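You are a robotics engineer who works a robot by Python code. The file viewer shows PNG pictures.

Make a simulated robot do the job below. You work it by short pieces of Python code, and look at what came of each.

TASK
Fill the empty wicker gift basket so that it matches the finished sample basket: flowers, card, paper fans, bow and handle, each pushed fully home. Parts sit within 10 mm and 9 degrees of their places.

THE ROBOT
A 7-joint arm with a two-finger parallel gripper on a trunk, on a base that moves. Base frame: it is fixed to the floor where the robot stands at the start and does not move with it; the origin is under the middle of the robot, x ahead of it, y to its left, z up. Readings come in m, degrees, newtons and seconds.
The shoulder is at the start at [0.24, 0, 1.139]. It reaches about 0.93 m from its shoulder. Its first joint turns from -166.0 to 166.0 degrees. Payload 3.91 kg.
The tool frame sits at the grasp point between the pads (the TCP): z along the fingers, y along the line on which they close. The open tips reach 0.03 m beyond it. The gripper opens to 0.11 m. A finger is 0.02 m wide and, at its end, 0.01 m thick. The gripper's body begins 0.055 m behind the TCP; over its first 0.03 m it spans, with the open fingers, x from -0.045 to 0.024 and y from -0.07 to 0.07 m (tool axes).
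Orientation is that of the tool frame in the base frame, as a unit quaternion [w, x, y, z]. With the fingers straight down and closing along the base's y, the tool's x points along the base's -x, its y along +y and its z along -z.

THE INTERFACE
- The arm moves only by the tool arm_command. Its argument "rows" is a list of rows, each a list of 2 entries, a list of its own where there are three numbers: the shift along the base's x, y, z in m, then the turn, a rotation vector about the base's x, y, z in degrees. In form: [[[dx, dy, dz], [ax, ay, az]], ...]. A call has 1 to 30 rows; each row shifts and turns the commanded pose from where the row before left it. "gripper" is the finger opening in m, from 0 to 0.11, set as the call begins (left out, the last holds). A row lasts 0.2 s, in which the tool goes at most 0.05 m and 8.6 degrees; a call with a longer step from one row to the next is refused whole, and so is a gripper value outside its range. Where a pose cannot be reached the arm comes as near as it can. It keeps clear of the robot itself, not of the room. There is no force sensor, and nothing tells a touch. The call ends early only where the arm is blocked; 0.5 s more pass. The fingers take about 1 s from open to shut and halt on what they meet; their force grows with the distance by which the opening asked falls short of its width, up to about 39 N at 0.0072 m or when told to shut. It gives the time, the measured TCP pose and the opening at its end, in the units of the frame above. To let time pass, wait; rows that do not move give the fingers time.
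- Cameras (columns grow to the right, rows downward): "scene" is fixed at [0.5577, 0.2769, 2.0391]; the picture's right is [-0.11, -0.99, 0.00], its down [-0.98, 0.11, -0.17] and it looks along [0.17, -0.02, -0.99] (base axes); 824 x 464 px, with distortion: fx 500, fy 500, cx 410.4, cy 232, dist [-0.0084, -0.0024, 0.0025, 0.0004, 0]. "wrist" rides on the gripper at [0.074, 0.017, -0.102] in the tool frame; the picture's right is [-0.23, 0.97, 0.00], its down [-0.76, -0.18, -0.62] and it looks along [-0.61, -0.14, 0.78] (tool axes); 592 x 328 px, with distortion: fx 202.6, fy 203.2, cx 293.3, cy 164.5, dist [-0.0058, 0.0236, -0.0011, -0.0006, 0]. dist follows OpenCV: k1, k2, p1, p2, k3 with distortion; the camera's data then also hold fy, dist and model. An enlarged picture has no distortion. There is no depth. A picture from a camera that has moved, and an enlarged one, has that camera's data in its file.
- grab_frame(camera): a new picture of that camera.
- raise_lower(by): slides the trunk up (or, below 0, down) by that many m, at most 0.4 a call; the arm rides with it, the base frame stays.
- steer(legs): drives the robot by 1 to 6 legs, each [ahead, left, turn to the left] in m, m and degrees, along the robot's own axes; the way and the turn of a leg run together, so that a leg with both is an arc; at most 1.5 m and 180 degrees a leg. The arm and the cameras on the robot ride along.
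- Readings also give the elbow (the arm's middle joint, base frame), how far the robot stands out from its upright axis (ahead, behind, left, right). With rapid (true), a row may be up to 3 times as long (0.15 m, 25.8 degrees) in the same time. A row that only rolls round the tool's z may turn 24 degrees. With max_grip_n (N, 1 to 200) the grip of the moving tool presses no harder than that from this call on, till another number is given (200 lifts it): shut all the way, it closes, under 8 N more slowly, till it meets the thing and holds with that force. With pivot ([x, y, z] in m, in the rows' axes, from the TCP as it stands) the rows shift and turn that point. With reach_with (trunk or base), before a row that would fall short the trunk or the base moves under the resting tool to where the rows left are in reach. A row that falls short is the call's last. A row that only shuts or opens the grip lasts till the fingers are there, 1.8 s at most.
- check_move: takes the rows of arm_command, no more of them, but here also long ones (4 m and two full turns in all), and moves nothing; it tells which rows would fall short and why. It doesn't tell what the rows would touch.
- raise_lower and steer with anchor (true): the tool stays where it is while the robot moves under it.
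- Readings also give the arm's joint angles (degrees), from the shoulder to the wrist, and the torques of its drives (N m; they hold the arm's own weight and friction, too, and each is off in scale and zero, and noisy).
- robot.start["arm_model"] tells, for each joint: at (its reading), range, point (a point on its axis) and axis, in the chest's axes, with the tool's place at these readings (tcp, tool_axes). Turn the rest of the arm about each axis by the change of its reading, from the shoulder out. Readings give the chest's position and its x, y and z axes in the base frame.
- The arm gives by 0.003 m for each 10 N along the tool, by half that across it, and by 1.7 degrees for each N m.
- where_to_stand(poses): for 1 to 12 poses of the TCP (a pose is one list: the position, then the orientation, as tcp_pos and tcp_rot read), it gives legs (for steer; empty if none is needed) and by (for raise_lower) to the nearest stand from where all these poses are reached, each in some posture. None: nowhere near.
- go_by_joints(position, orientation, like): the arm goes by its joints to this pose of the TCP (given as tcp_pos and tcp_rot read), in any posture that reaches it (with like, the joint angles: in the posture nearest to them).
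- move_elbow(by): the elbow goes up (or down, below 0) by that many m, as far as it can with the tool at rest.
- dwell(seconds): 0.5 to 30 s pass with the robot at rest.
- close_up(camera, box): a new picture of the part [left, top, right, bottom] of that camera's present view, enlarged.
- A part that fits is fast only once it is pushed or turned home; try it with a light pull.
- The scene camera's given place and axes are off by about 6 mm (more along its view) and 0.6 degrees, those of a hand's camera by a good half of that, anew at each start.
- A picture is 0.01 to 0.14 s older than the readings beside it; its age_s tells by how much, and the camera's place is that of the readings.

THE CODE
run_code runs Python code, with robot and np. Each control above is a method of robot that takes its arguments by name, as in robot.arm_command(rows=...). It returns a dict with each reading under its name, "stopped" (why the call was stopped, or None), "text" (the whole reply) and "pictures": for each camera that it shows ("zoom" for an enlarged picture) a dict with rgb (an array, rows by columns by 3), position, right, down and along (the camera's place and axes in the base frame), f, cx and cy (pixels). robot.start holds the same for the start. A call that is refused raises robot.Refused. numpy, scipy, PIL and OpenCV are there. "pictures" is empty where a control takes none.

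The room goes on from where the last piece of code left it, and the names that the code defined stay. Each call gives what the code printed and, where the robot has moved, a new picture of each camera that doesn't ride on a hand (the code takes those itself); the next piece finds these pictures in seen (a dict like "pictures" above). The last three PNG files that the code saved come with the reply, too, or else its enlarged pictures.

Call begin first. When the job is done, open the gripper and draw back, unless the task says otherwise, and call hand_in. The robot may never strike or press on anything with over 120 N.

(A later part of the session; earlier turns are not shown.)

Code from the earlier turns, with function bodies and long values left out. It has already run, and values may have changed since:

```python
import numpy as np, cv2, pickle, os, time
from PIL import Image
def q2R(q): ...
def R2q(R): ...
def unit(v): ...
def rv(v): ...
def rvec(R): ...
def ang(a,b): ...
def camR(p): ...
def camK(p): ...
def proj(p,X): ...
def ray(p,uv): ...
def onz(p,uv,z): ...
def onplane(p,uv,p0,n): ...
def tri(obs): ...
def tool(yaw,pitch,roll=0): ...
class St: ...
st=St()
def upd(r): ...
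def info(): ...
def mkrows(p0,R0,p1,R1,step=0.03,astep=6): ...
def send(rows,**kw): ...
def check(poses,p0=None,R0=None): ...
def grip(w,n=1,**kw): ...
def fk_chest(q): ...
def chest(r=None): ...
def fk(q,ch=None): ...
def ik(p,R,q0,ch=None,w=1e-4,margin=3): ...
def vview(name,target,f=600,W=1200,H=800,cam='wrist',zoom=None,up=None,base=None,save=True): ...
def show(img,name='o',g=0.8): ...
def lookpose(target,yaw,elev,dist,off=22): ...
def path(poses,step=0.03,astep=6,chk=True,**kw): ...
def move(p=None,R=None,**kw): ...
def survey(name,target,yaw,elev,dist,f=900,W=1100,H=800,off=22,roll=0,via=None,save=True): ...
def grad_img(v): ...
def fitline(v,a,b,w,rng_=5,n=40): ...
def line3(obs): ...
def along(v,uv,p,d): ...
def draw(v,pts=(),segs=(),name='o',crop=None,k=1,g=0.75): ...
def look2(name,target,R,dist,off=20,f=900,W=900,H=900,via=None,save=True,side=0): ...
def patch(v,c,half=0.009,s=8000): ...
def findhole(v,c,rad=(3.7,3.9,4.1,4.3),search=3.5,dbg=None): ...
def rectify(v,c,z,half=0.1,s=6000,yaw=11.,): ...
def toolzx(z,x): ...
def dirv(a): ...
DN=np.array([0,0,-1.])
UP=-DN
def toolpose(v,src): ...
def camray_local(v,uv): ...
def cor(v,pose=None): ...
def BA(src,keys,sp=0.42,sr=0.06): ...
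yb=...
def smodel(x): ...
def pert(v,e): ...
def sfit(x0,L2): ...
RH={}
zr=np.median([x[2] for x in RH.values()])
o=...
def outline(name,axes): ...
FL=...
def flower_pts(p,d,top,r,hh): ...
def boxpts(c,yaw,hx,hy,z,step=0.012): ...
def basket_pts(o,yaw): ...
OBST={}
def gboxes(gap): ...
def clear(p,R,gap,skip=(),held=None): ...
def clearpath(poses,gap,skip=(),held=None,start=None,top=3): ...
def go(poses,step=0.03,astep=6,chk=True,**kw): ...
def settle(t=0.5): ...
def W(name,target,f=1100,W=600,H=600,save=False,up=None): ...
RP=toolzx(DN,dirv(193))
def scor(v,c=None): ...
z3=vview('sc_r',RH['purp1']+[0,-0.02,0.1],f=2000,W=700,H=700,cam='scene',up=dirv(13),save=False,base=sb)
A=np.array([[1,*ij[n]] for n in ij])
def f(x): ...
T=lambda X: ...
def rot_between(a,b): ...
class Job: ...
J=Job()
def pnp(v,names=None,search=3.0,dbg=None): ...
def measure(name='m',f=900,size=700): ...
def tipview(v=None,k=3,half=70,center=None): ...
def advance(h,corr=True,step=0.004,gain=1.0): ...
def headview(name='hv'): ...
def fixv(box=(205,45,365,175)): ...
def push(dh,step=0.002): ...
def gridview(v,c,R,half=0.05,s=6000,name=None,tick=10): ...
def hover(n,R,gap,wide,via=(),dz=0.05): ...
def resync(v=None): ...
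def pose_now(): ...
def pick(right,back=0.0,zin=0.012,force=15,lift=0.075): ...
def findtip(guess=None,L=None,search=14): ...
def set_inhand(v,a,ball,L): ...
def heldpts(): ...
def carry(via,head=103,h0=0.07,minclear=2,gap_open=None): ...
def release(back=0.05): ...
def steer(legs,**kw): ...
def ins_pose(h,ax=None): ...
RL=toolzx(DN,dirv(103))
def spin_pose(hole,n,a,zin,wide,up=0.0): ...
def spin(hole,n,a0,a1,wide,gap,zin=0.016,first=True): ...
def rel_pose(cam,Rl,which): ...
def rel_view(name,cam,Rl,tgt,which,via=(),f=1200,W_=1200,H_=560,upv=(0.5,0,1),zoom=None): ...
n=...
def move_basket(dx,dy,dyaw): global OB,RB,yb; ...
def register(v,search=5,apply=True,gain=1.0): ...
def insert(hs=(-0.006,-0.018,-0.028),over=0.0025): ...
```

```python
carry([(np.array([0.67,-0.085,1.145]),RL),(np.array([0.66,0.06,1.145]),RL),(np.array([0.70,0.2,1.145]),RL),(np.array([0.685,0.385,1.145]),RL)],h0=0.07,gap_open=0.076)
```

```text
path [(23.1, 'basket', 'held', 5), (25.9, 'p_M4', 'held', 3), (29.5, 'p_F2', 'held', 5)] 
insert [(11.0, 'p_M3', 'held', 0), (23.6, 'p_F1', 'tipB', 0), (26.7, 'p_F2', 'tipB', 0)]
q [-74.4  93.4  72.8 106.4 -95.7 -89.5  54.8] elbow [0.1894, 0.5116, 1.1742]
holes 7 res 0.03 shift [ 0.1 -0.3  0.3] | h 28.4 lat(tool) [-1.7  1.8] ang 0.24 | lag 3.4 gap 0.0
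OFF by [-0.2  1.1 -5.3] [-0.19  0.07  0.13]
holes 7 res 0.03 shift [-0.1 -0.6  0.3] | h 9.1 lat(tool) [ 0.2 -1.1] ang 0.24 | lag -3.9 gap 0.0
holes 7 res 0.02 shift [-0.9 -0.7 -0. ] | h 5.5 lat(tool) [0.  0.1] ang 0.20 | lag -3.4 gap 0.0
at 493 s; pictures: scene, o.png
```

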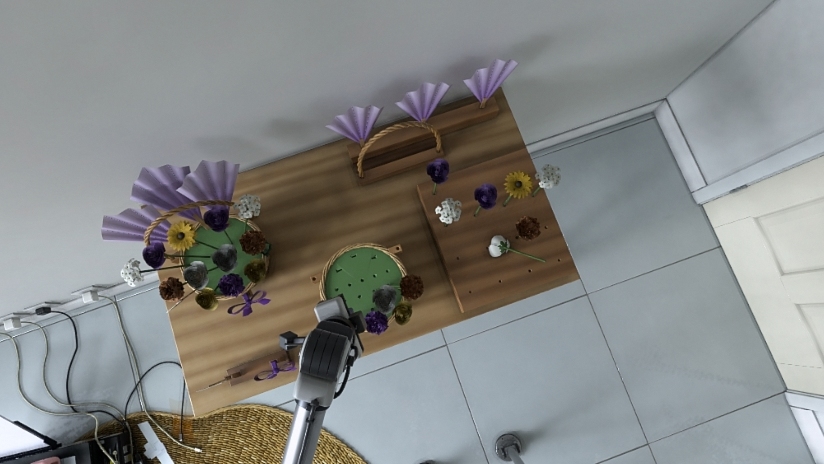

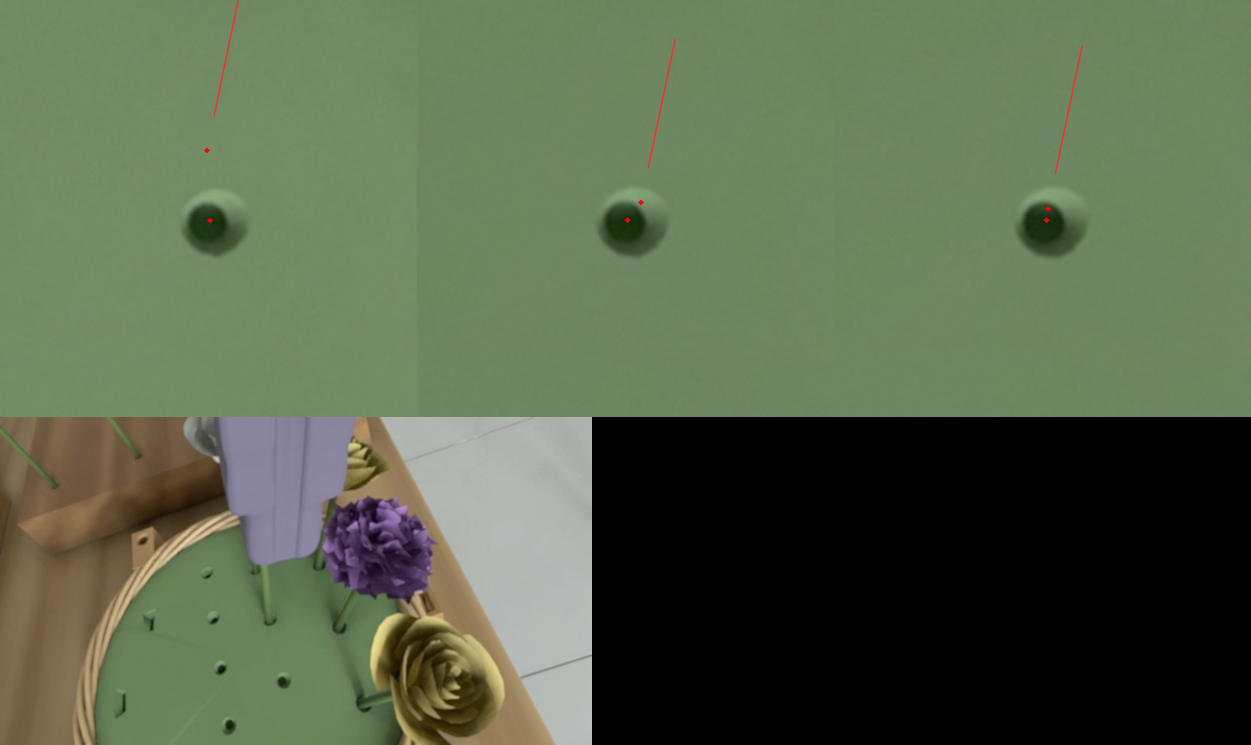

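```python
go([(st.cp+J.ax[1]*0.05,st.cR)],gripper=0.07,max_grip_n=200);settle()
sb=robot.grab_frame(camera='scene')['pictures']['scene']
zf1=scor(vview('sc_f',[0.68,0.03,0.85],f=3000,W=900,H=700,cam='scene',up=dirv(13),save=False,base=sb))
draw(zf1,pts=[RH[n] for n in RH],name='o1')
ps=[(np.array([0.60,0.25,1.13]),toolzx(DN,dirv(150))),(np.array([0.635,0.03,1.07]),RP)];print(clearpath(ps,0.07));go(ps);settle()
wf=W('wf',[0.68,0.03,0.85],f=1000,W=1100,H=600,up=dirv(13));draw(wf,pts=[RH[n] for n in RH],name='o2')
```

```text
[(74.3, 'p_M3', 'tipA', 0), (83.0, 'p_M4', 'tipA', 1), (94.7, 'brown2', 'tipB', 1)]
OFF by [-1.2  0.  -4.5] [ 0.13 -0.1  -0.14]
at 499 s; pictures: scene, o1.png, o2.png
```

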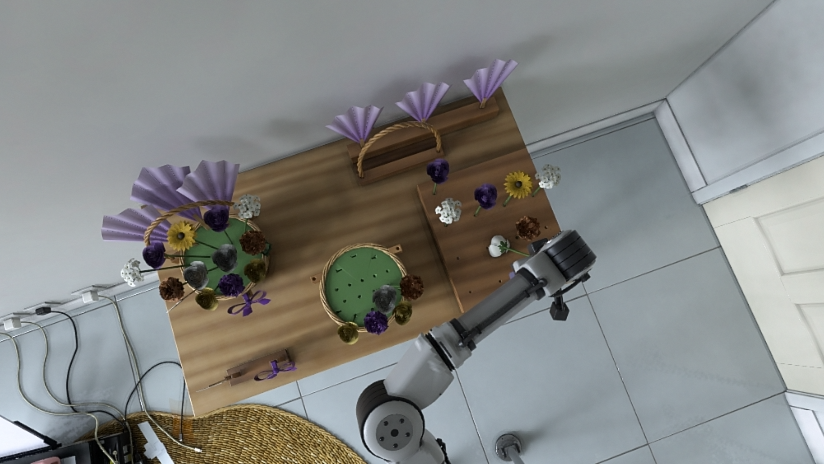

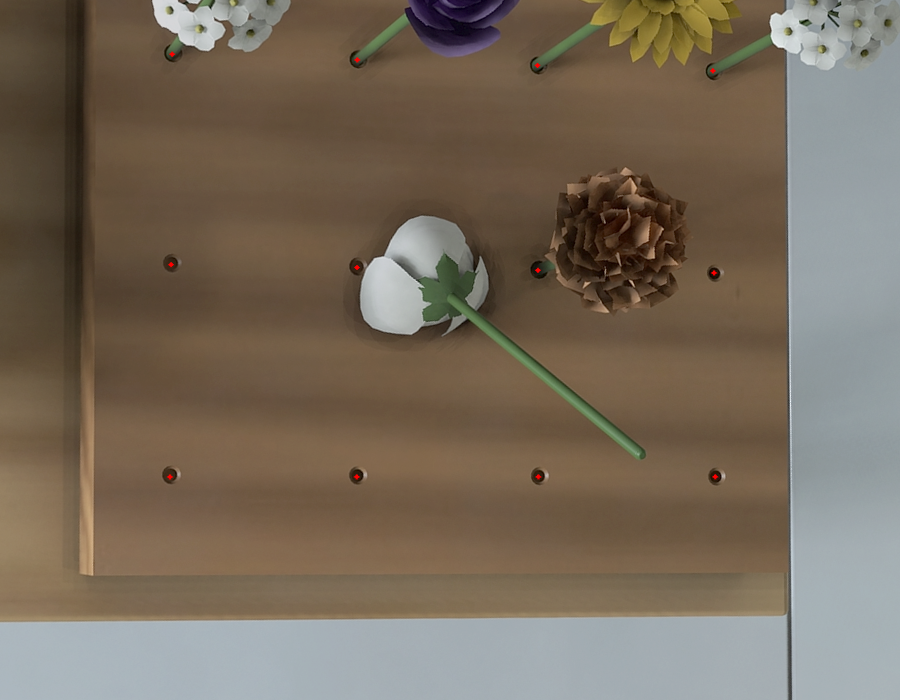

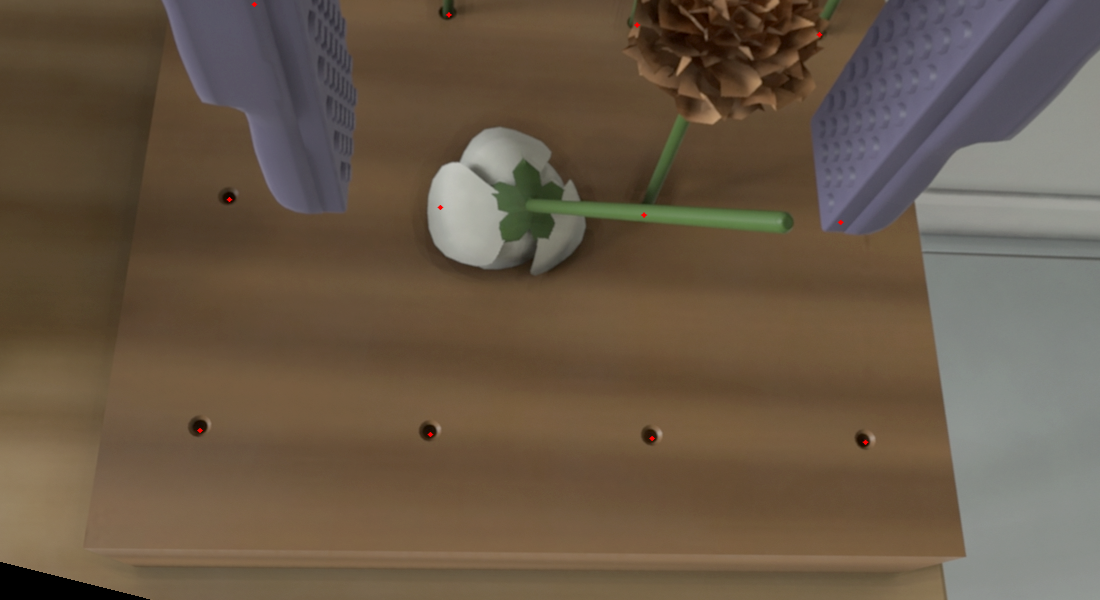

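```python
ta,res=tri([(zf1,(640,453)),(wf,(783,221))]);tb,res2=tri([(zf1,(449,297)),(wf,(528,205))]);print(ta,res,tb,res2,np.linalg.norm(ta-tb),unit(ta-tb),ang(ta-tb,UP))
info()
```

```text
[ 0.6528 -0.0104  0.9991] [0.3466 0.3466] [0.7071 0.0442 0.8699] [0.3548 0.3548] 0.1504063533000304 [-0.361 -0.363  0.859] 30.792342786005705
t 498.6 tcp [0.6336 0.0299 1.0655] z [-0.0002  0.002  -1.    ] x [-0.9745 -0.2245 -0.0002] gap 0.0702 
 q [ -24.3  109.7   88.3   96.2 -109.6  -89.5  -73.4] elbow [0.4257, 0.3248, 1.2633] base [-0.1047, 0.1095, 11.6] chest z 1.1394
at 499 s; pictures: none, as the robot has not moved
```

```python
sdir=unit(ta-tb)
OBST['fallen']=np.array([np.r_[ta-sdir*s,0.0022] for s in np.arange(0,0.15,0.005)]+[np.r_[tb-sdir*0.018,0.031]])
zg=unit(np.cross(UP,sdir));zg*=np.sign(zg[0]);print(zg)
Rg=toolzx(zg,sdir);G=ta-sdir*0.060;pg=G-zg*0.017
print(pg,clear(pg,Rg,0.024,skip=['fallen'])[:3],clear(pg,Rg,0.024)[:1])
Rf=tool(0,0,180)
pf=RH['succ']+[0,0,0.06+0.02]-Rf[:,2]*0.017
rng=np.random.default_rng(1)
for P,Rr in ((pg,Rg),(pf,Rf)):
    print('--')
    for k in range(14):
        q0=np.array([rng.uniform(-90,0),rng.uniform(50,110),rng.uniform(70,130),120,rng.uniform(-120,120),rng.uniform(-60,60),rng.uniform(-170,170)])
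        q,e,ea,pts=ik(P,Rr,q0)
        if e<1e-3: print(q.round(0),pts[3].round(3),pts[5].round(3))
```

```text
[ 0.709  -0.7052  0.    ]
[0.6624 0.0234 0.9475] [(np.float64(0.006738725630030296), 'brown2', 'tipB'), (np.float64(0.06091576754237477), 'rack', 'body'), (np.float64(0.06481638244272878), 'p_F3', 'wrist')] [(np.float64(0.006738725630030296), 'brown2', 'tipB')]
--
[-60.  54. 102. 118. 153.   8.   5.] [0.257 0.418 0.924] [0.517 0.168 0.948]
[ -58.   61.  105.  118. -161.    7.  -46.] [0.272 0.434 0.956] [0.517 0.168 0.948]
[-34. 105. 134. 118.  64. -51.  53.] [0.399 0.389 1.208] [0.517 0.168 0.948]
[-59.  57. 103. 118. -13.  -7. 169.] [0.262 0.424 0.935] [0.517 0.168 0.948]
[-59.  57. 103. 118. -13.  -7. 169.] [0.262 0.424 0.935] [0.517 0.168 0.948]
[-57.  63. 106. 118.  35.  -9. 117.] [0.279 0.439 0.969] [0.517 0.168 0.948]
[-59.  57. 103. 118. -13.  -7. 169.] [0.262 0.424 0.935] [0.517 0.168 0.948]
[-57.  64. 106. 118.  37.  -9. 115.] [0.28  0.44  0.972] [0.517 0.168 0.948]
[-52.  76. 112. 118.  63. -19.  80.] [0.312 0.452 1.037] [0.517 0.168 0.948]
[-61.  49. 100. 118. 131.  11.  30.] [0.245 0.402 0.9  ] [0.517 0.168 0.948]
[ -60.   52.  101.  118.  -40.   -9. -161.] [0.251 0.41  0.912] [0.517 0.168 0.948]
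[-40.  98. 127. 118.  66. -42.  59.] [0.377 0.42  1.166] [0.517 0.168 0.948]
[-59.  57. 103. 118. -13.  -7. 169.] [0.262 0.424 0.935] [0.517 0.168 0.948]
[ -44.   91.  122.  118. -113.   35. -116.] [0.358 0.437 1.13 ] [0.517 0.168 0.948]
--
[-55.  51. 119. 130.  44. -71. -83.] [0.266 0.39  0.899] [0.409 0.058 0.915]
[-62.  42. 118. 130.  46. -63. -75.] [0.226 0.365 0.86 ] [0.409 0.058 0.915]
[-81.  24. 126. 130.  46. -49. -58.] [0.153 0.287 0.803] [0.409 0.058 0.915]
[ -37.   77.  125.  130.   34.  -90. -106.] [0.379 0.398 1.036] [0.409 0.058 0.915]
[-80.  25. 125. 130.  46. -49. -59.] [0.156 0.291 0.805] [0.409 0.058 0.916]
[ -48.   60.  120.  130. -139.   78.   89.] [0.309 0.404 0.946] [0.409 0.058 0.915]
[-56.  49. 119. 130.  45. -69. -82.] [0.259 0.386 0.892] [0.409 0.058 0.915]
[-92.  20. 132. 130.  45. -44. -52.] [0.134 0.258 0.792] [0.409 0.058 0.915]
[-44.  67. 122. 130.  39. -83. -97.] [0.34  0.407 0.983] [0.409 0.058 0.915]
[-51.  56. 119. 130.  43. -75. -88.] [0.291 0.4   0.926] [0.409 0.058 0.915]
at 499 s; pictures: none, as the robot has not moved
```

```python
def byjoints(p,R,like):
    q,e,ea,pts=ik(np.array(p),R,np.array(like,float));print('like',q.round(0),e,pts[3])
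    upd(robot.go_by_joints(position=[float(x) for x in p],orientation=R2q(R),like=[float(x) for x in q]));settle();st.cp,st.cR=pose_now();info()
go([(np.array([0.60,0.06,1.2]),RP)],gripper=0.022)
byjoints([0.62,0.066,1.16],Rg,[-50,105,105,118,-113,25,-116])
ps=[(pg-zg*0.07+[0,0,0.1],Rg),(pg-zg*0.06,Rg)];print(clearpath(ps,0.022),check(ps))
```

```text
OFF by [-0.9  3.1 -5.3] [ 0.13 -0.1  -0.14]
like [ -64.  114.   97.  134. -129.   23. -126.] 7.418204293425216e-07 [0.2499 0.4669 1.281 ]
t 504.2 tcp [0.6206 0.0666 1.1615] z [ 0.7073 -0.7069 -0.0017] x [-0.3595 -0.3618  0.8601] gap 0.0224 
 q [ -64.1  111.3   95.3  133.5 -131.2   20.5 -122.1] elbow [0.25, 0.4729, 1.2644] base [-0.1047, 0.1095, 11.6] chest z 1.1379
[(46.1, 'fallen', 'tipA', 1), (63.4, 'rack', 'box', 1), (64.8, 'p_F3', 'wrist', 1)] every row is in reach
at 504 s; pictures: scene
```

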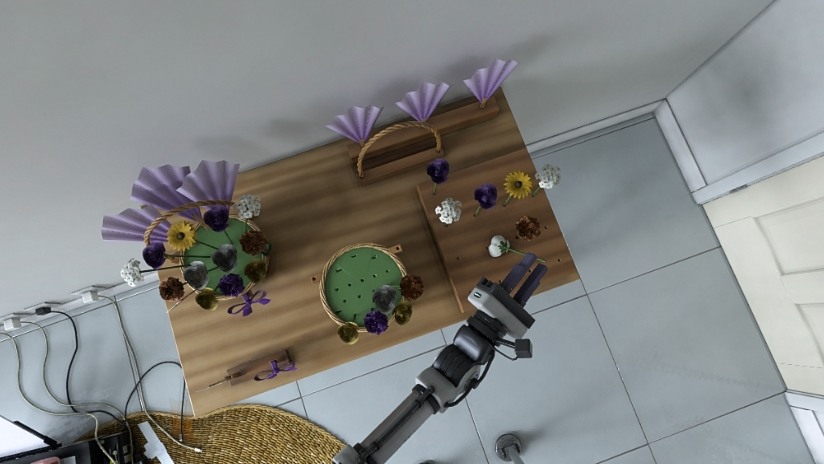

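```python
go(ps[:1],step=0.02);settle();info()
go(ps[1:],step=0.015);settle();info()
v=W('g',G,f=600,W=700,H=600);print((v['tool'][0]-st.cp)*1000);draw(v,segs=[(ta,tb)],pts=[G])
```

```text
t 506.3 tcp [0.6109 0.073  1.0468] z [ 0.7073 -0.7069 -0.0017] x [-0.3595 -0.3618  0.8601] gap 0.0224 
 q [ -61.6   99.   110.4  133.  -118.4   25.3 -116.2] elbow [0.2659, 0.4881, 1.1784] base [-0.1047, 0.1095, 11.6] chest z 1.1364
t 508.6 tcp [0.6196 0.0668 0.9468] z [ 0.7136 -0.7005 -0.0004] x [-0.3587 -0.3659  0.8587] gap 0.0224 
 q [ -58.2   85.5  120.6  124.8 -105.2   26.9 -114.7] elbow [0.2809, 0.4801, 1.0942] base [-0.1047, 0.1095, 11.6] chest z 1.1395
[-0.6455  1.2712 -0.1859]
at 509 s; pictures: scene, o.png
```

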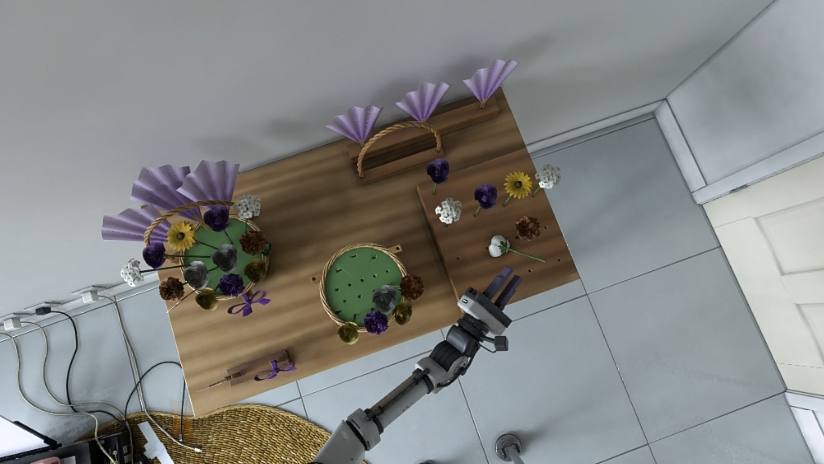

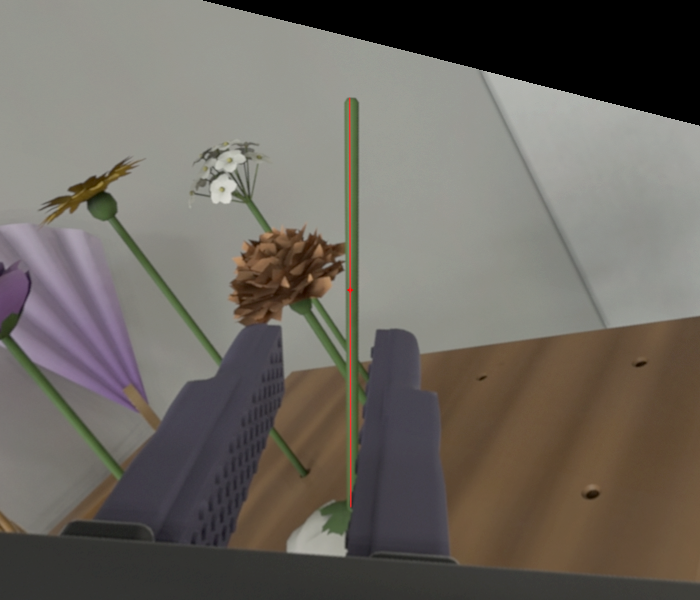

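```python
st.cp=v['tool'][0].copy()
go([(pg,Rg)],step=0.008,chk=False);settle();pn,Rn=pose_now();print('err',Rg.T@(pn-pg)*1000)
a=fixv((180,0,400,200))
grip(0.0,max_grip_n=25);settle(0.8);print(st.gap)
gpS=pose_now();b=fixv((180,0,400,200))
go([(pg+[0,0,0.03],Rg)],step=0.006,chk=False);settle();print(st.gap);c=fixv((180,0,400,200))
show(np.vstack([x[::-1,::-1] for x in (a,b,c)]),g=0.7)
```

```text
err [0.5893 2.2664 1.3383]
0.0031
0.0031
at 515 s; pictures: scene, o.png
```

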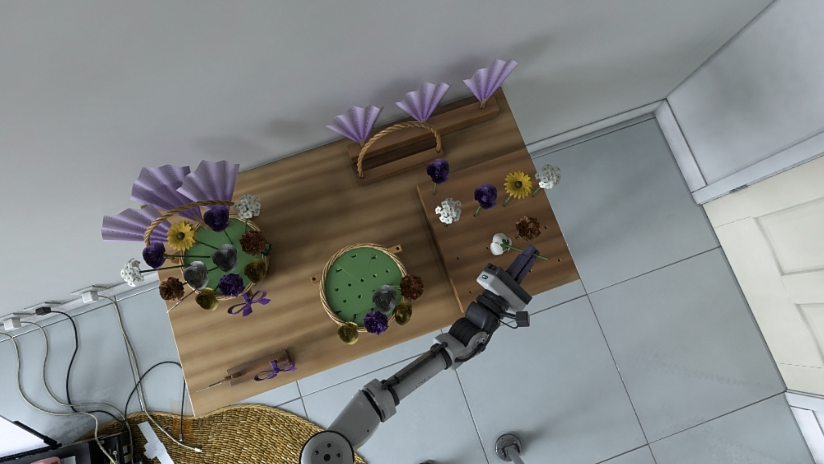

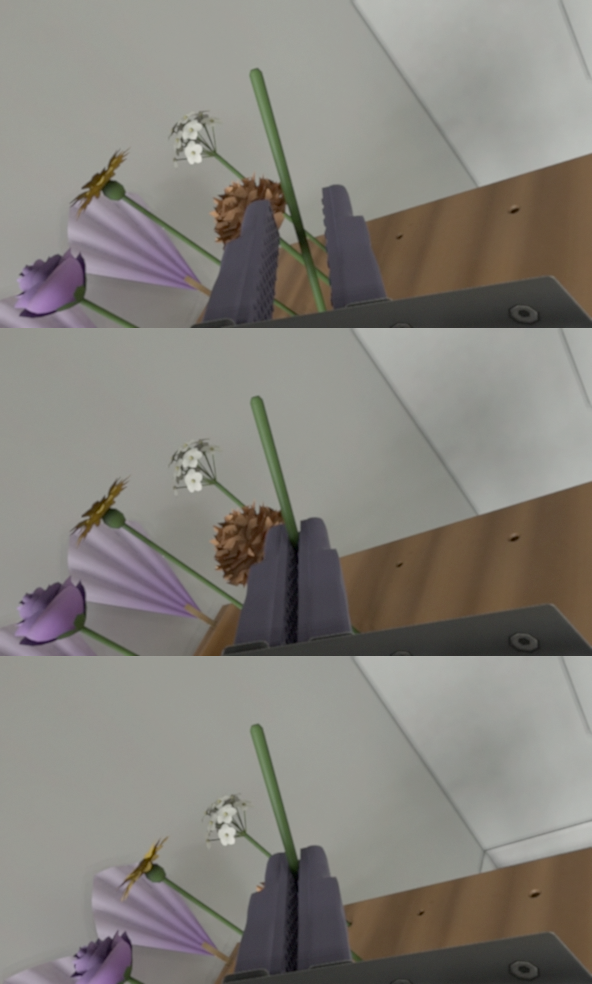

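```python
del OBST['fallen']
Tt=gpS[1].T@(ta-gpS[0]);Td=gpS[1].T@sdir;print(Tt*1000,Td)
heldS=np.array([np.r_[Tt-Td*s,0.0022] for s in np.arange(0,0.15,0.008)]+[np.r_[Tt-Td*0.168,0.033]])
Rh=tool(-40,0,90);ph=np.array([0.615,0.06,1.11])
ps=[(ph,Rg),(ph,Rh)];print(clearpath(ps,0.004,held=heldS));go(ps,step=0.015,astep=5);settle();info()
sc=scor(vview('sc_h',st.p,f=3000,W=800,H=500,cam='scene',up=st.R[:,2],save=False))
wv=W('p3',st.p+st.R@[0.04,0,0.017],f=800,W=500,H=500)
tp,tR=wv['tool']
show(np.hstack([draw(x,segs=[(tp+tR@Tt,tp+tR@(Tt-Td*0.15))],pts=[tp+tR@[0.0105,y,0.03] for y in (0.002,-0.002)]+[tp+tR@[-0.0105,y,0.03] for y in (0.002,-0.002)],name=None) for x in (sc,wv)]),g=1)
```

```text
[59.4555 -2.2093 15.4931] [ 1.     -0.0006 -0.003 ]
[(12.7, 'brown2', 'held', 0), (24.9, 'rack', 'held', 0), (56.3, 'purp1', 'held', 1)]
t 520.7 tcp [0.616  0.0588 1.1092] z [ 0.7674 -0.6412  0.0031] x [-0.6411 -0.7674 -0.0032] gap 0.0031 
 q [ -58.6  111.8  105.7  136.9 -137.7   34.4  -51.8] elbow [0.2797, 0.4633, 1.2672] base [-0.1047, 0.1095, 11.6] chest z 1.1403
at 521 s; pictures: scene, o.png
```

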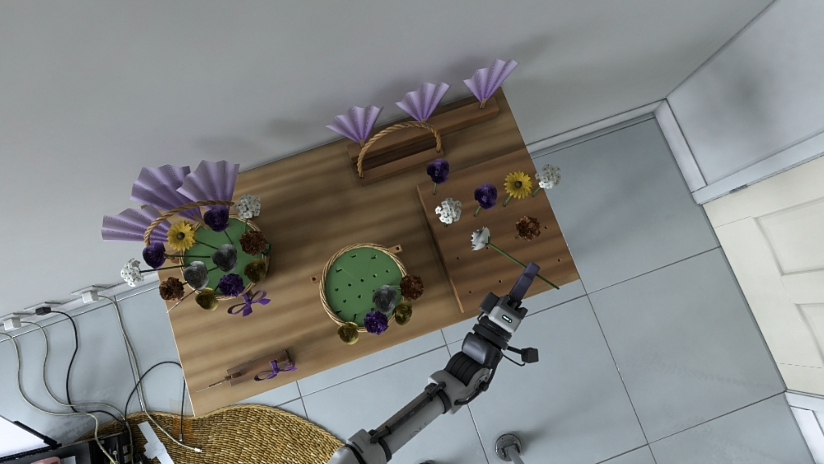

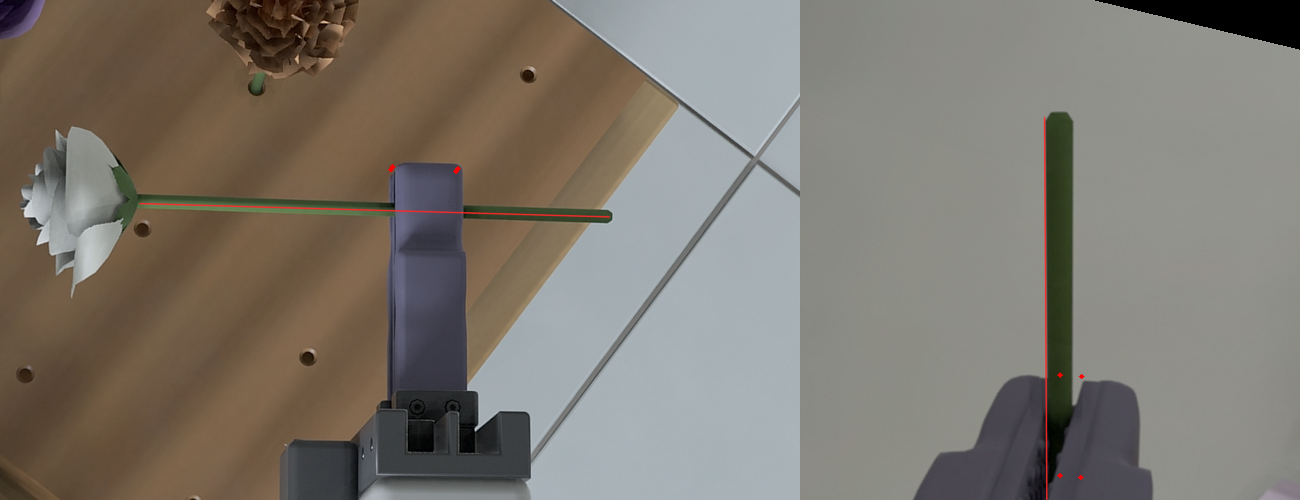

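```python
Tt=np.array([0.0598,0,0.0158]);Td=unit([1,0,-0.006])
Rf=tool(-5,0,180);Rf=rot_between(Rf@Td,DN)@Rf
def rk(h): return RH['succ']+[0,0,h]-Rf@Tt,Rf
ps=[(ph,tool(-35,0,180)),rk(0.07),rk(0.02)];print(clearpath(ps,0.004,held=heldS),clearpath([rk(-0.04)],0.024,start=ps[-1]))
go(ps,step=0.015,astep=5);settle();info();st.cp,st.cR=pose_now()
go([rk(0.007)],step=0.004,chk=False);settle()
wv=W('p3',RH['succ']+[0,0,0.01],f=1200,W=500,H=400,up=UP);tp,tR=wv['tool'];print((tp+tR@Tt-RH['succ'])*1000,rvec(tR@Rf.T))
draw(wv,pts=[RH['succ'],tp+tR@Tt],k=2)
```

```text
[(18.2, 'rack', 'held', 2), (68.6, 'brown2', 'tipB', 2), (96.9, 'purp1', 'held', 0)] [(6.5, 'rack', 'finA', 0), (73.7, 'brown2', 'tipB', 0), (146.3, 'p_S', 'body', 0)]
OFF by [ 2.8 -2.1 -2.1] [ 0.34 -0.08 -0.35]
t 528.6 tcp [0.6181 0.0579 0.9132] z [ 0.9955 -0.0947  0.0083] x [ 0.0087  0.0038 -1.    ] gap 0.003 
 q [ -39.2   79.4  126.8  129.9 -143.9   83.7   70.6] elbow [0.3745, 0.4098, 1.0491] base [-0.1047, 0.1095, 11.6] chest z 1.1378
[-1.4548 -0.382   6.2429] [-0.2229  0.0098  0.0539]
at 530 s; pictures: scene, o.png
```

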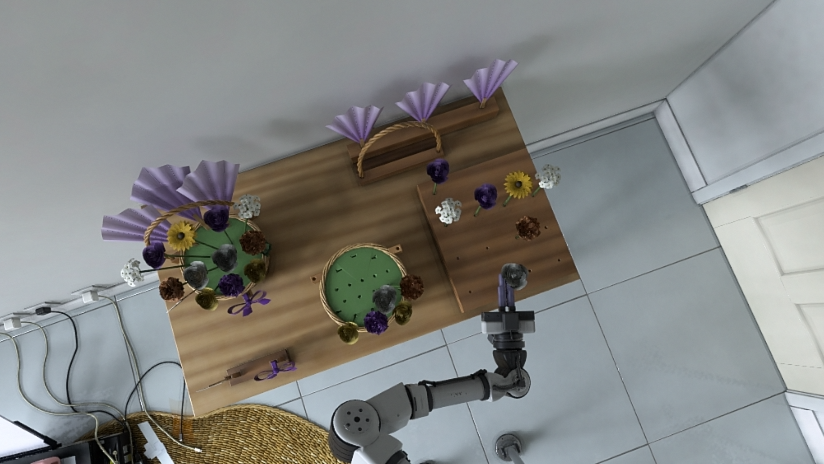

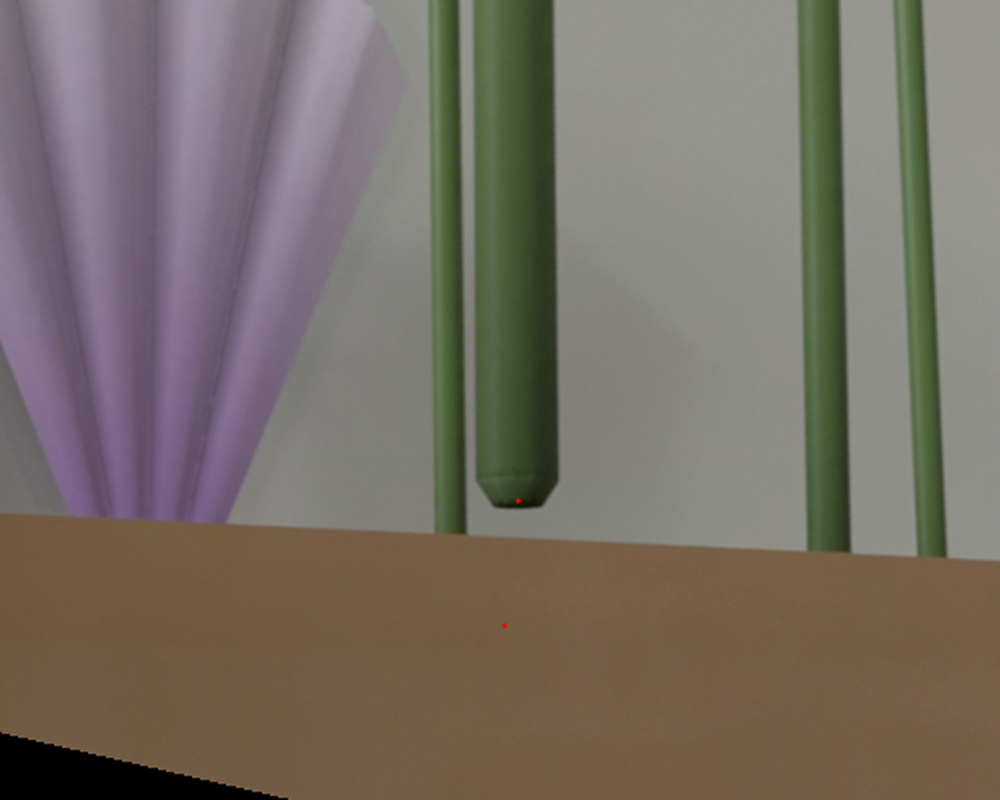

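```python
go([(st.cp+[0.0012,0.0003,-0.003],st.cR)],step=0.002,chk=False);settle();tp,tR=pose_now();print((tp+tR@Tt-RH['succ'])*1000)
sc=scor(vview('sc_h',RH['succ'],f=3000,W=200,H=200,cam='scene',up=dirv(13),save=False));a=draw(sc,pts=[RH['succ'],tp+tR@Tt],k=3,name=None)
e=(tp+tR@Tt-RH['succ'])*[1,1,0]
go([(st.cp-e*0.6+[0,0,-0.011],st.cR)],step=0.002,chk=False);settle();tp,tR=pose_now();print((tp+tR@Tt-RH['succ'])*1000,rvec(tR@Rf.T),(tp-st.cp)*1000)
sc=scor(vview('sc_h',RH['succ'],f=3000,W=200,H=200,cam='scene',up=dirv(13),save=False));b=draw(sc,pts=[RH['succ'],tp+tR@Tt],k=3,name=None)
show(np.hstack([a,b]),g=1)
```

```text
[0.0523 1.0115 4.291 ]
[-0.339   0.3571 -6.3002] [-0.2126  0.3235  0.482 ] [-1.1825  0.7517  0.7844]
at 533 s; pictures: scene, o.png
```

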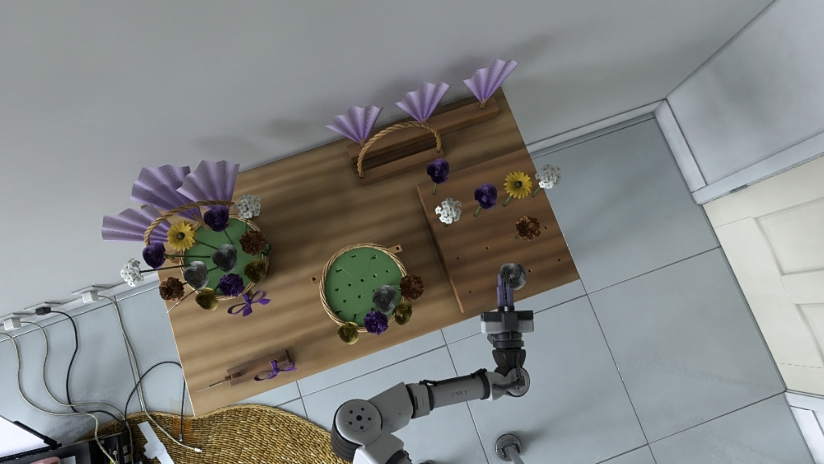

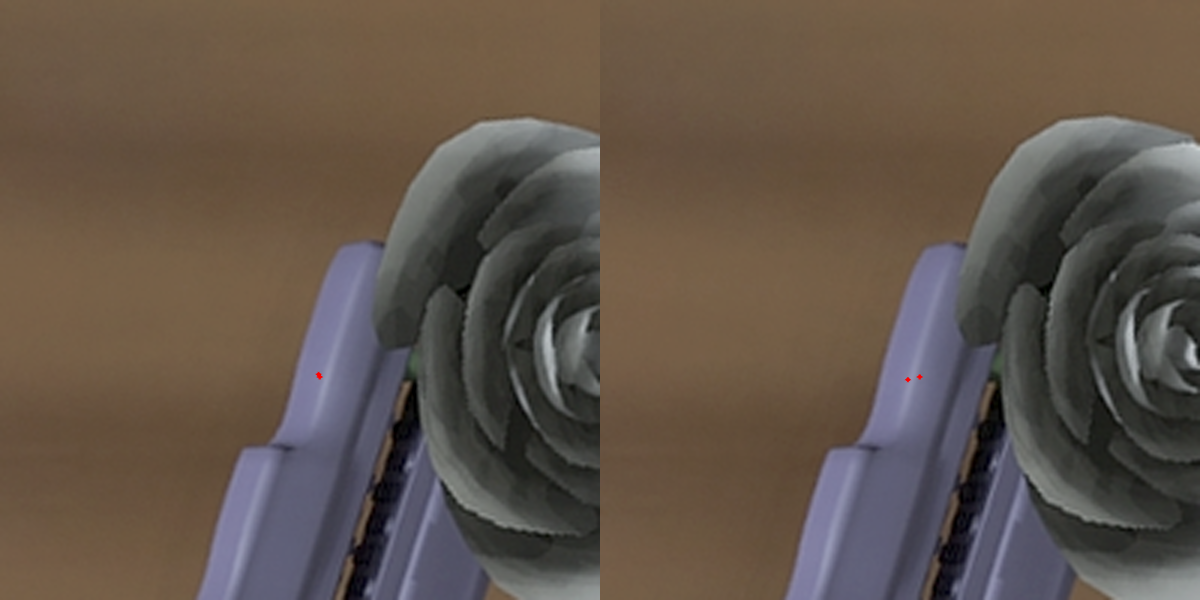

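```python
for k in range(2):
    e=(tp+tR@Tt-RH['succ'])*[1,1,0]
    go([(st.cp-e*0.5+[0,0,-0.015],st.cR)],step=0.003,chk=False);settle();tp,tR=pose_now();print((tp+tR@Tt-RH['succ'])*1000,(tp-st.cp)*1000,st.tq)
    assert (tp-st.cp)[2]<0.004
grip(0.022,max_grip_n=200);settle(1.0)
go([(st.cp-Rf[:,2]*0.06+[0,0,0.005],st.cR)],step=0.01,chk=False);settle();info()
wv=W('p3',RH['succ']+[0,0,0.08],f=600,W=500,H=500,up=UP)
sc=scor(vview('sc_h',RH['succ']+[0,0,0.1],f=3000,W=250,H=250,cam='scene',up=dirv(13),save=False))
show(np.hstack([draw(wv,pts=[RH['succ']+[0,0,0.102]],name=None),draw(sc,k=2,name=None)]),g=1)
```

```text
[ -0.1882   0.6216 -21.1408] [-1.2151  1.334   0.9365] [-0.25 11.92 -7.57  3.58  1.    0.56 -0.01]
[ -0.19     0.223  -36.0629] [-1.3207  1.0868  1.0159] [-0.11 11.65 -7.08  3.62  0.97  0.62 -0.02]
t 541.5 tcp [0.5562 0.0651 0.8634] z [ 0.9969 -0.0791  0.0016] x [ 0.0012 -0.0057 -1.    ] gap 0.0219 
 q [ -41.3   73.5  138.2  131.3 -133.1   90.2   69.3] elbow [0.3513, 0.4129, 1.0129] base [-0.1047, 0.1095, 11.6] chest z 1.1407
at 542 s; pictures: scene, o.png
```

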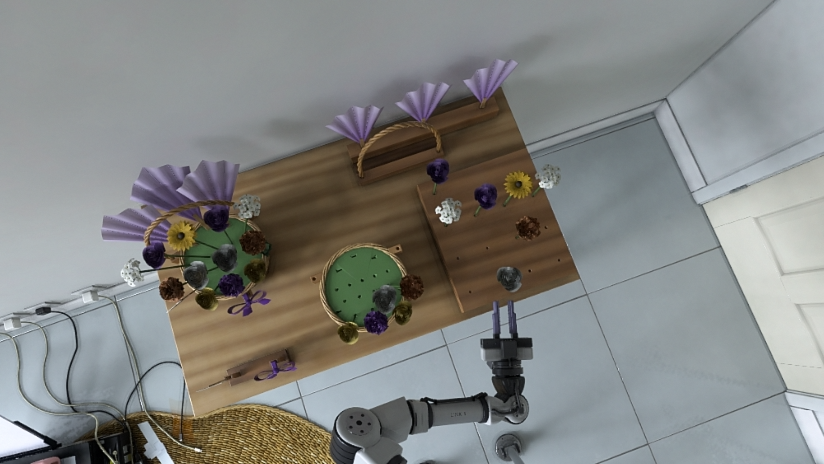

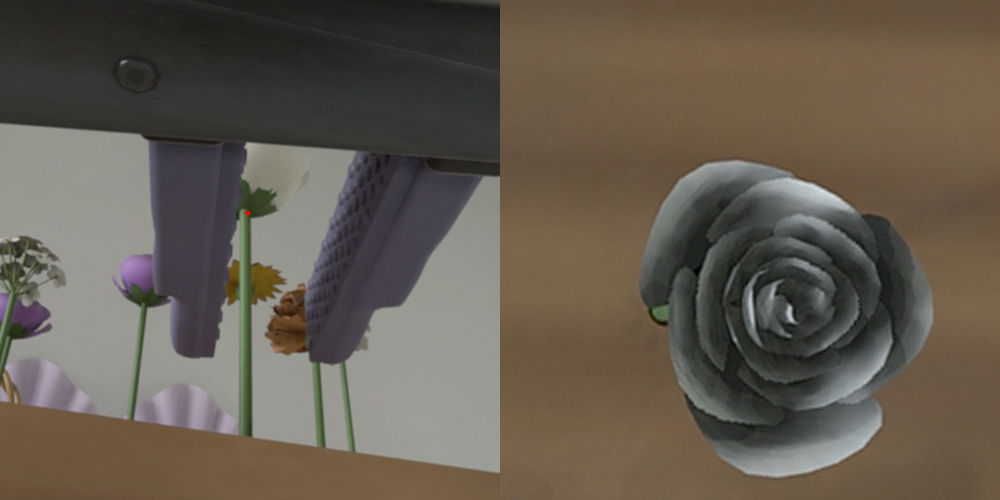

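```python
RH_old=dict(RH);RH['grey2']=RH['succ'].copy();OBST['grey2']=flower_pts(RH['grey2'],UP,**FL['grey2'])
ps=[(np.array([0.54,0.06,0.95]),tool(-10,0,180)),(np.array([0.58,0.06,1.12]),tool(-30,10,180))];print(clearpath(ps,0.022));go(ps,step=0.02)
byjoints([0.58,0.08,1.17],RP,[-30,108,75,110,-110,-95,-75])
A,_=rectify(scor(z3),RH_old['grey1']+[0.0014,-0.001,0],zr+0.125,half=0.04,s=5000,yaw=13)
B,_=rectify(sc,RH['grey2'],zr+0.125,half=0.04,s=5000,yaw=13)
def edges(I):
    g=cv2.GaussianBlur(np.log(I.astype('f4').mean(-1)+10),(0,0),1.5);G=np.tanh(np.hypot(*np.gradient(g))*25);G=cv2.GaussianBlur(G,(0,0),2);return G-cv2.GaussianBlur(G,(0,0),12)
def bestrot(A,B,angs=range(-180,180,2),m=40):
    a,b=edges(A),edges(B);n=a.shape[0];o=[]
    for t in angs:
        ar=cv2.warpAffine(a,cv2.getRotationMatrix2D(((n-1)/2,(n-1)/2),t,1),(n,n))
        S=cv2.matchTemplate(b,ar[m:-m,m:-m],cv2.TM_CCORR_NORMED);o.append((float(S.max()),t,np.array(np.unravel_index(S.argmax(),S.shape))-m))
    return sorted(o,key=lambda x:-x[0])
o=bestrot(A,B);print(o[:6]);n=A.shape[0]
show(np.hstack([A,cv2.warpAffine(A,cv2.getRotationMatrix2D(((n-1)/2,(n-1)/2),o[0][1],1),(n,n)),B]),g=0.7)
```

```text
[(25.3, 'grey2', 'tipA', 1), (25.4, 'rack', 'tipA', 0), (135.6, 'brown2', 'tipB', 1)]
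Traceback (most recent call last):
  File "code88", line 3, in <module>
    ps=[(np.array([0.54,0.06,0.95]),tool(-10,0,180)),(np.array([0.58,0.06,1.12]),tool(-30,10,180))];print(clearpath(ps,0.022));go(ps,step=0.02)
                                                                                                                               ~~^^^^^^^^^^^^^^
RuntimeError: would fall short: row 2 (row 2: joint 4 at its end (1 is at the shoulder); short by 0.15 m and 19.0 degrees; another posture of the arm reaches the last pose; with reach_with the robot looks for a place from which the rows are in reach)
at 542 s; pictures: scene
```

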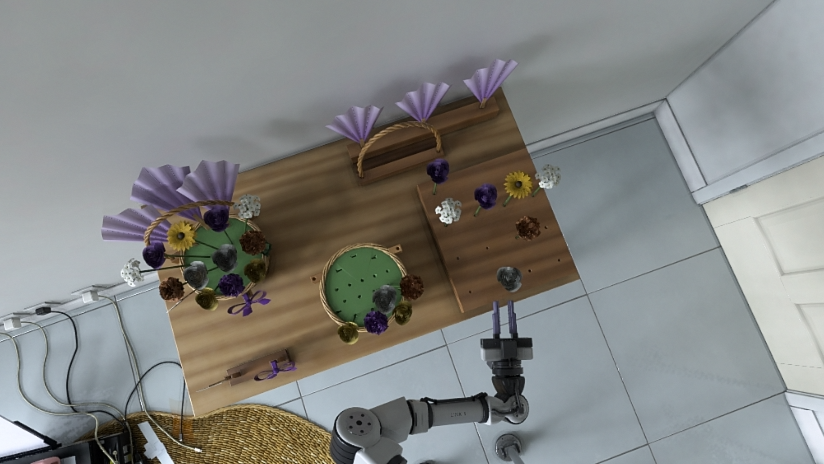

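```python
ps=[(np.array([0.57,-0.04,0.93]),tool(-15,0,180)),(np.array([0.60,-0.07,1.0]),tool(-25,5,180)),(np.array([0.64,-0.05,1.14]),tool(-30,10,180))];print(clearpath(ps,0.022));go(ps,step=0.02);info()
byjoints([0.60,0.02,1.17],RP,[-25,108,75,110,-110,-95,-75])
A,_=rectify(scor(z3),RH_old['grey1']+[0.0014,-0.001,0],zr+0.125,half=0.04,s=5000,yaw=13)
B,_=rectify(sc,RH['grey2'],zr+0.125,half=0.04,s=5000,yaw=13)
def edges(I):
    g=cv2.GaussianBlur(np.log(I.astype('f4').mean(-1)+10),(0,0),1.5);G=np.tanh(np.hypot(*np.gradient(g))*25);G=cv2.GaussianBlur(G,(0,0),2);return G-cv2.GaussianBlur(G,(0,0),12)
def bestrot(A,B,angs=range(-180,180,2),m=40):
    a,b=edges(A),edges(B);n=a.shape[0];o=[]
    for t in angs:
        ar=cv2.warpAffine(a,cv2.getRotationMatrix2D(((n-1)/2,(n-1)/2),t,1),(n,n))
        S=cv2.matchTemplate(b,ar[m:-m,m:-m],cv2.TM_CCORR_NORMED);o.append((round(float(S.max()),3),t,np.array(np.unravel_index(S.argmax(),S.shape))-m))
    return sorted(o,key=lambda x:-x[0])
o=bestrot(A,B);print(o[:6]);n=A.shape[0]
show(np.hstack([A,cv2.warpAffine(A,cv2.getRotationMatrix2D(((n-1)/2,(n-1)/2),o[0][1],1),(n,n)),B]),g=0.7)
```

```text
[(22.0, 'rack', 'tipA', 0), (37.0, 'grey2', 'tipA', 0), (91.3, 'brown2', 'tipA', 1)]
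Traceback (most recent call last):
  File "code89", line 2, in <module>
    ps=[(np.array([0.57,-0.04,0.93]),tool(-15,0,180)),(np.array([0.60,-0.07,1.0]),tool(-25,5,180)),(np.array([0.64,-0.05,1.14]),tool(-30,10,180))];print(clearpath(ps,0.022));go(ps,step=0.02);info()
                                                                                                                                                                              ~~^^^^^^^^^^^^^^
RuntimeError: would fall short: row 3 (row 3: joint 5 at its end (1 is at the shoulder); short by 0.138 m and 7.0 degrees; another posture of the arm reaches the last pose; with reach_with the robot looks for a place from which the rows are in reach)
at 542 s; pictures: scene
```

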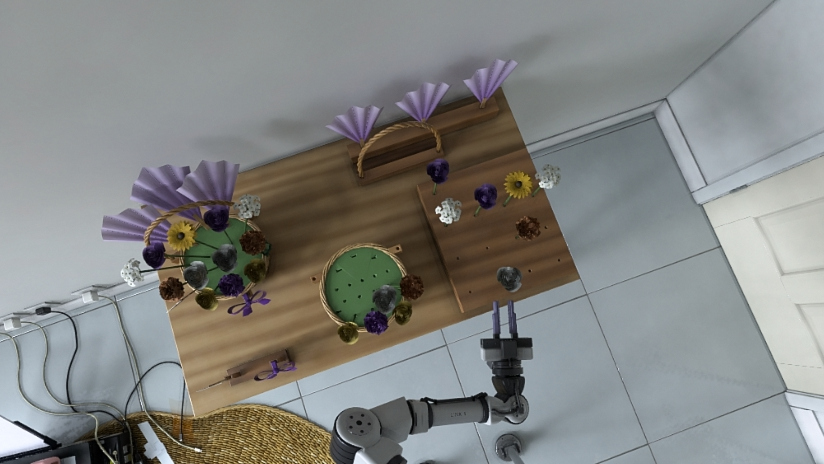

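```python
for last in (tool(-40,-10,180),tool(-45,0,180),tool(-35,-20,180)):
    ps=[(np.array([0.57,-0.04,0.93]),tool(-15,0,180)),(np.array([0.60,-0.08,1.0]),tool(-25,0,180)),(np.array([0.63,-0.07,1.16]),last)]
    c=check(ps);print(clearpath(ps,0.022),c)
    if 'every' in c: break
go(ps,step=0.02);info()
byjoints([0.60,0.02,1.17],RP,[-25,108,75,110,-110,-95,-75])
A,_=rectify(scor(z3),RH_old['grey1']+[0.0014,-0.001,0],zr+0.125,half=0.04,s=5000,yaw=13)
B,_=rectify(sc,RH['grey2'],zr+0.125,half=0.04,s=5000,yaw=13)
def edges(I):
    g=cv2.GaussianBlur(np.log(I.astype('f4').mean(-1)+10),(0,0),1.5);G=np.tanh(np.hypot(*np.gradient(g))*25);G=cv2.GaussianBlur(G,(0,0),2);return G-cv2.GaussianBlur(G,(0,0),12)
def bestrot(A,B,angs=range(-180,180,2),m=40):
    a,b=edges(A),edges(B);n=a.shape[0];o=[]
    for t in angs:
        ar=cv2.warpAffine(a,cv2.getRotationMatrix2D(((n-1)/2,(n-1)/2),t,1),(n,n))
        S=cv2.matchTemplate(b,ar[m:-m,m:-m],cv2.TM_CCORR_NORMED);o.append((round(float(S.max()),3),t,np.array(np.unravel_index(S.argmax(),S.shape))-m))
    return sorted(o,key=lambda x:-x[0])
o=bestrot(A,B);print(o[:6]);n=A.shape[0]
show(np.hstack([A,cv2.warpAffine(A,cv2.getRotationMatrix2D(((n-1)/2,(n-1)/2),o[0][1],1),(n,n)),B]),g=0.7)
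```

```text
[(22.0, 'rack', 'tipA', 0), (37.0, 'grey2', 'tipA', 0), (94.2, 'brown2', 'tipA', 1)] every row is in reach
t 546.3 tcp [ 0.6314 -0.0683  1.1602] z [ 0.7603 -0.6281  0.1655] x [ 0.1263 -0.1069 -0.9862] gap 0.0219 
 q [ -38.7   94.1   94.4  132.2 -159.9   44.8   71.1] elbow [0.3867, 0.4106, 1.1647] base [-0.1047, 0.1095, 11.6] chest z 1.1406
like [ -24.  112.   75.   95. -114. -102.  -77.] 4.1032872808448035e-07 [0.4194 0.3205 1.286 ]
t 550.8 tcp [0.6004 0.0211 1.1703] z [-0.0002  0.002  -1.    ] x [-0.9745 -0.2245 -0.0002] gap 0.0219 
 q [ -23.3  110.    72.9   94.2 -112.  -104.6  -78.1] elbow [0.4254, 0.3198, 1.2724] base [-0.1047, 0.1095, 11.6] chest z 1.1397
[(0.33, -134, array([ 2, -8])), (0.321, -132, array([ 2, -8])), (0.307, -136, array([ 2, -8])), (0.298, -130, array([ 2, -8])), (0.277, -128, array([ 1, -8])), (0.26, -138, array([ 2, -7]))]
at 551 s; pictures: scene, o.png
```

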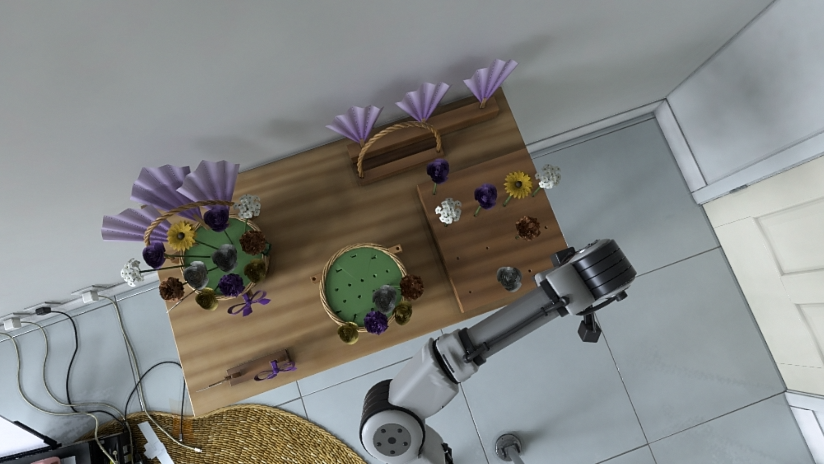

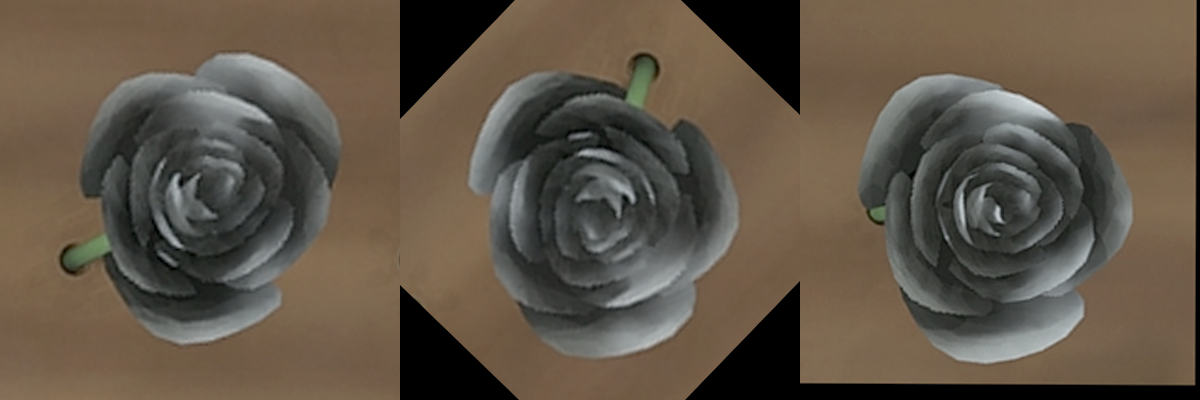

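```python
def ins_pose(h,ax=None):
    p,d=ax or J.ax
    R=rot_between(UP,d)@rv([0,0,yb-13-J.spin])@J.gp[1];R=rot_between(R@J.dir,-d)@R
    return p+d*h-R@J.tip,R
old=gridview(J.hv,J.c,rv([0,0,15])@J.R)
J.spin=-134
Rr=toolzx(DN,dirv(-16))
new=hover('grey2',Rr,0.070,0.014,via=[(np.array([0.62,0.05,1.13]),RL)])
Image.fromarray(np.hstack([old,new])).save('o.png')
```

```text
path [(17.4, 'grey2', 'tipA', 2), (77.8, 'brown2', 'tipA', 2), (94.7, 'sun', 'cam', 2)] grasp [(67.8, 'sun', 'cam', 0), (73.3, 'brown2', 'finA', 0), (82.7, 'purp1', 'cam', 0)]
offset [-0.6981  1.0008  1.3865] q [-28.   94.7  82.6 100.5 -96.1 -96.4 134.5] elbow [0.4295, 0.355, 1.1714]
at 560 s; pictures: scene, o.png
```

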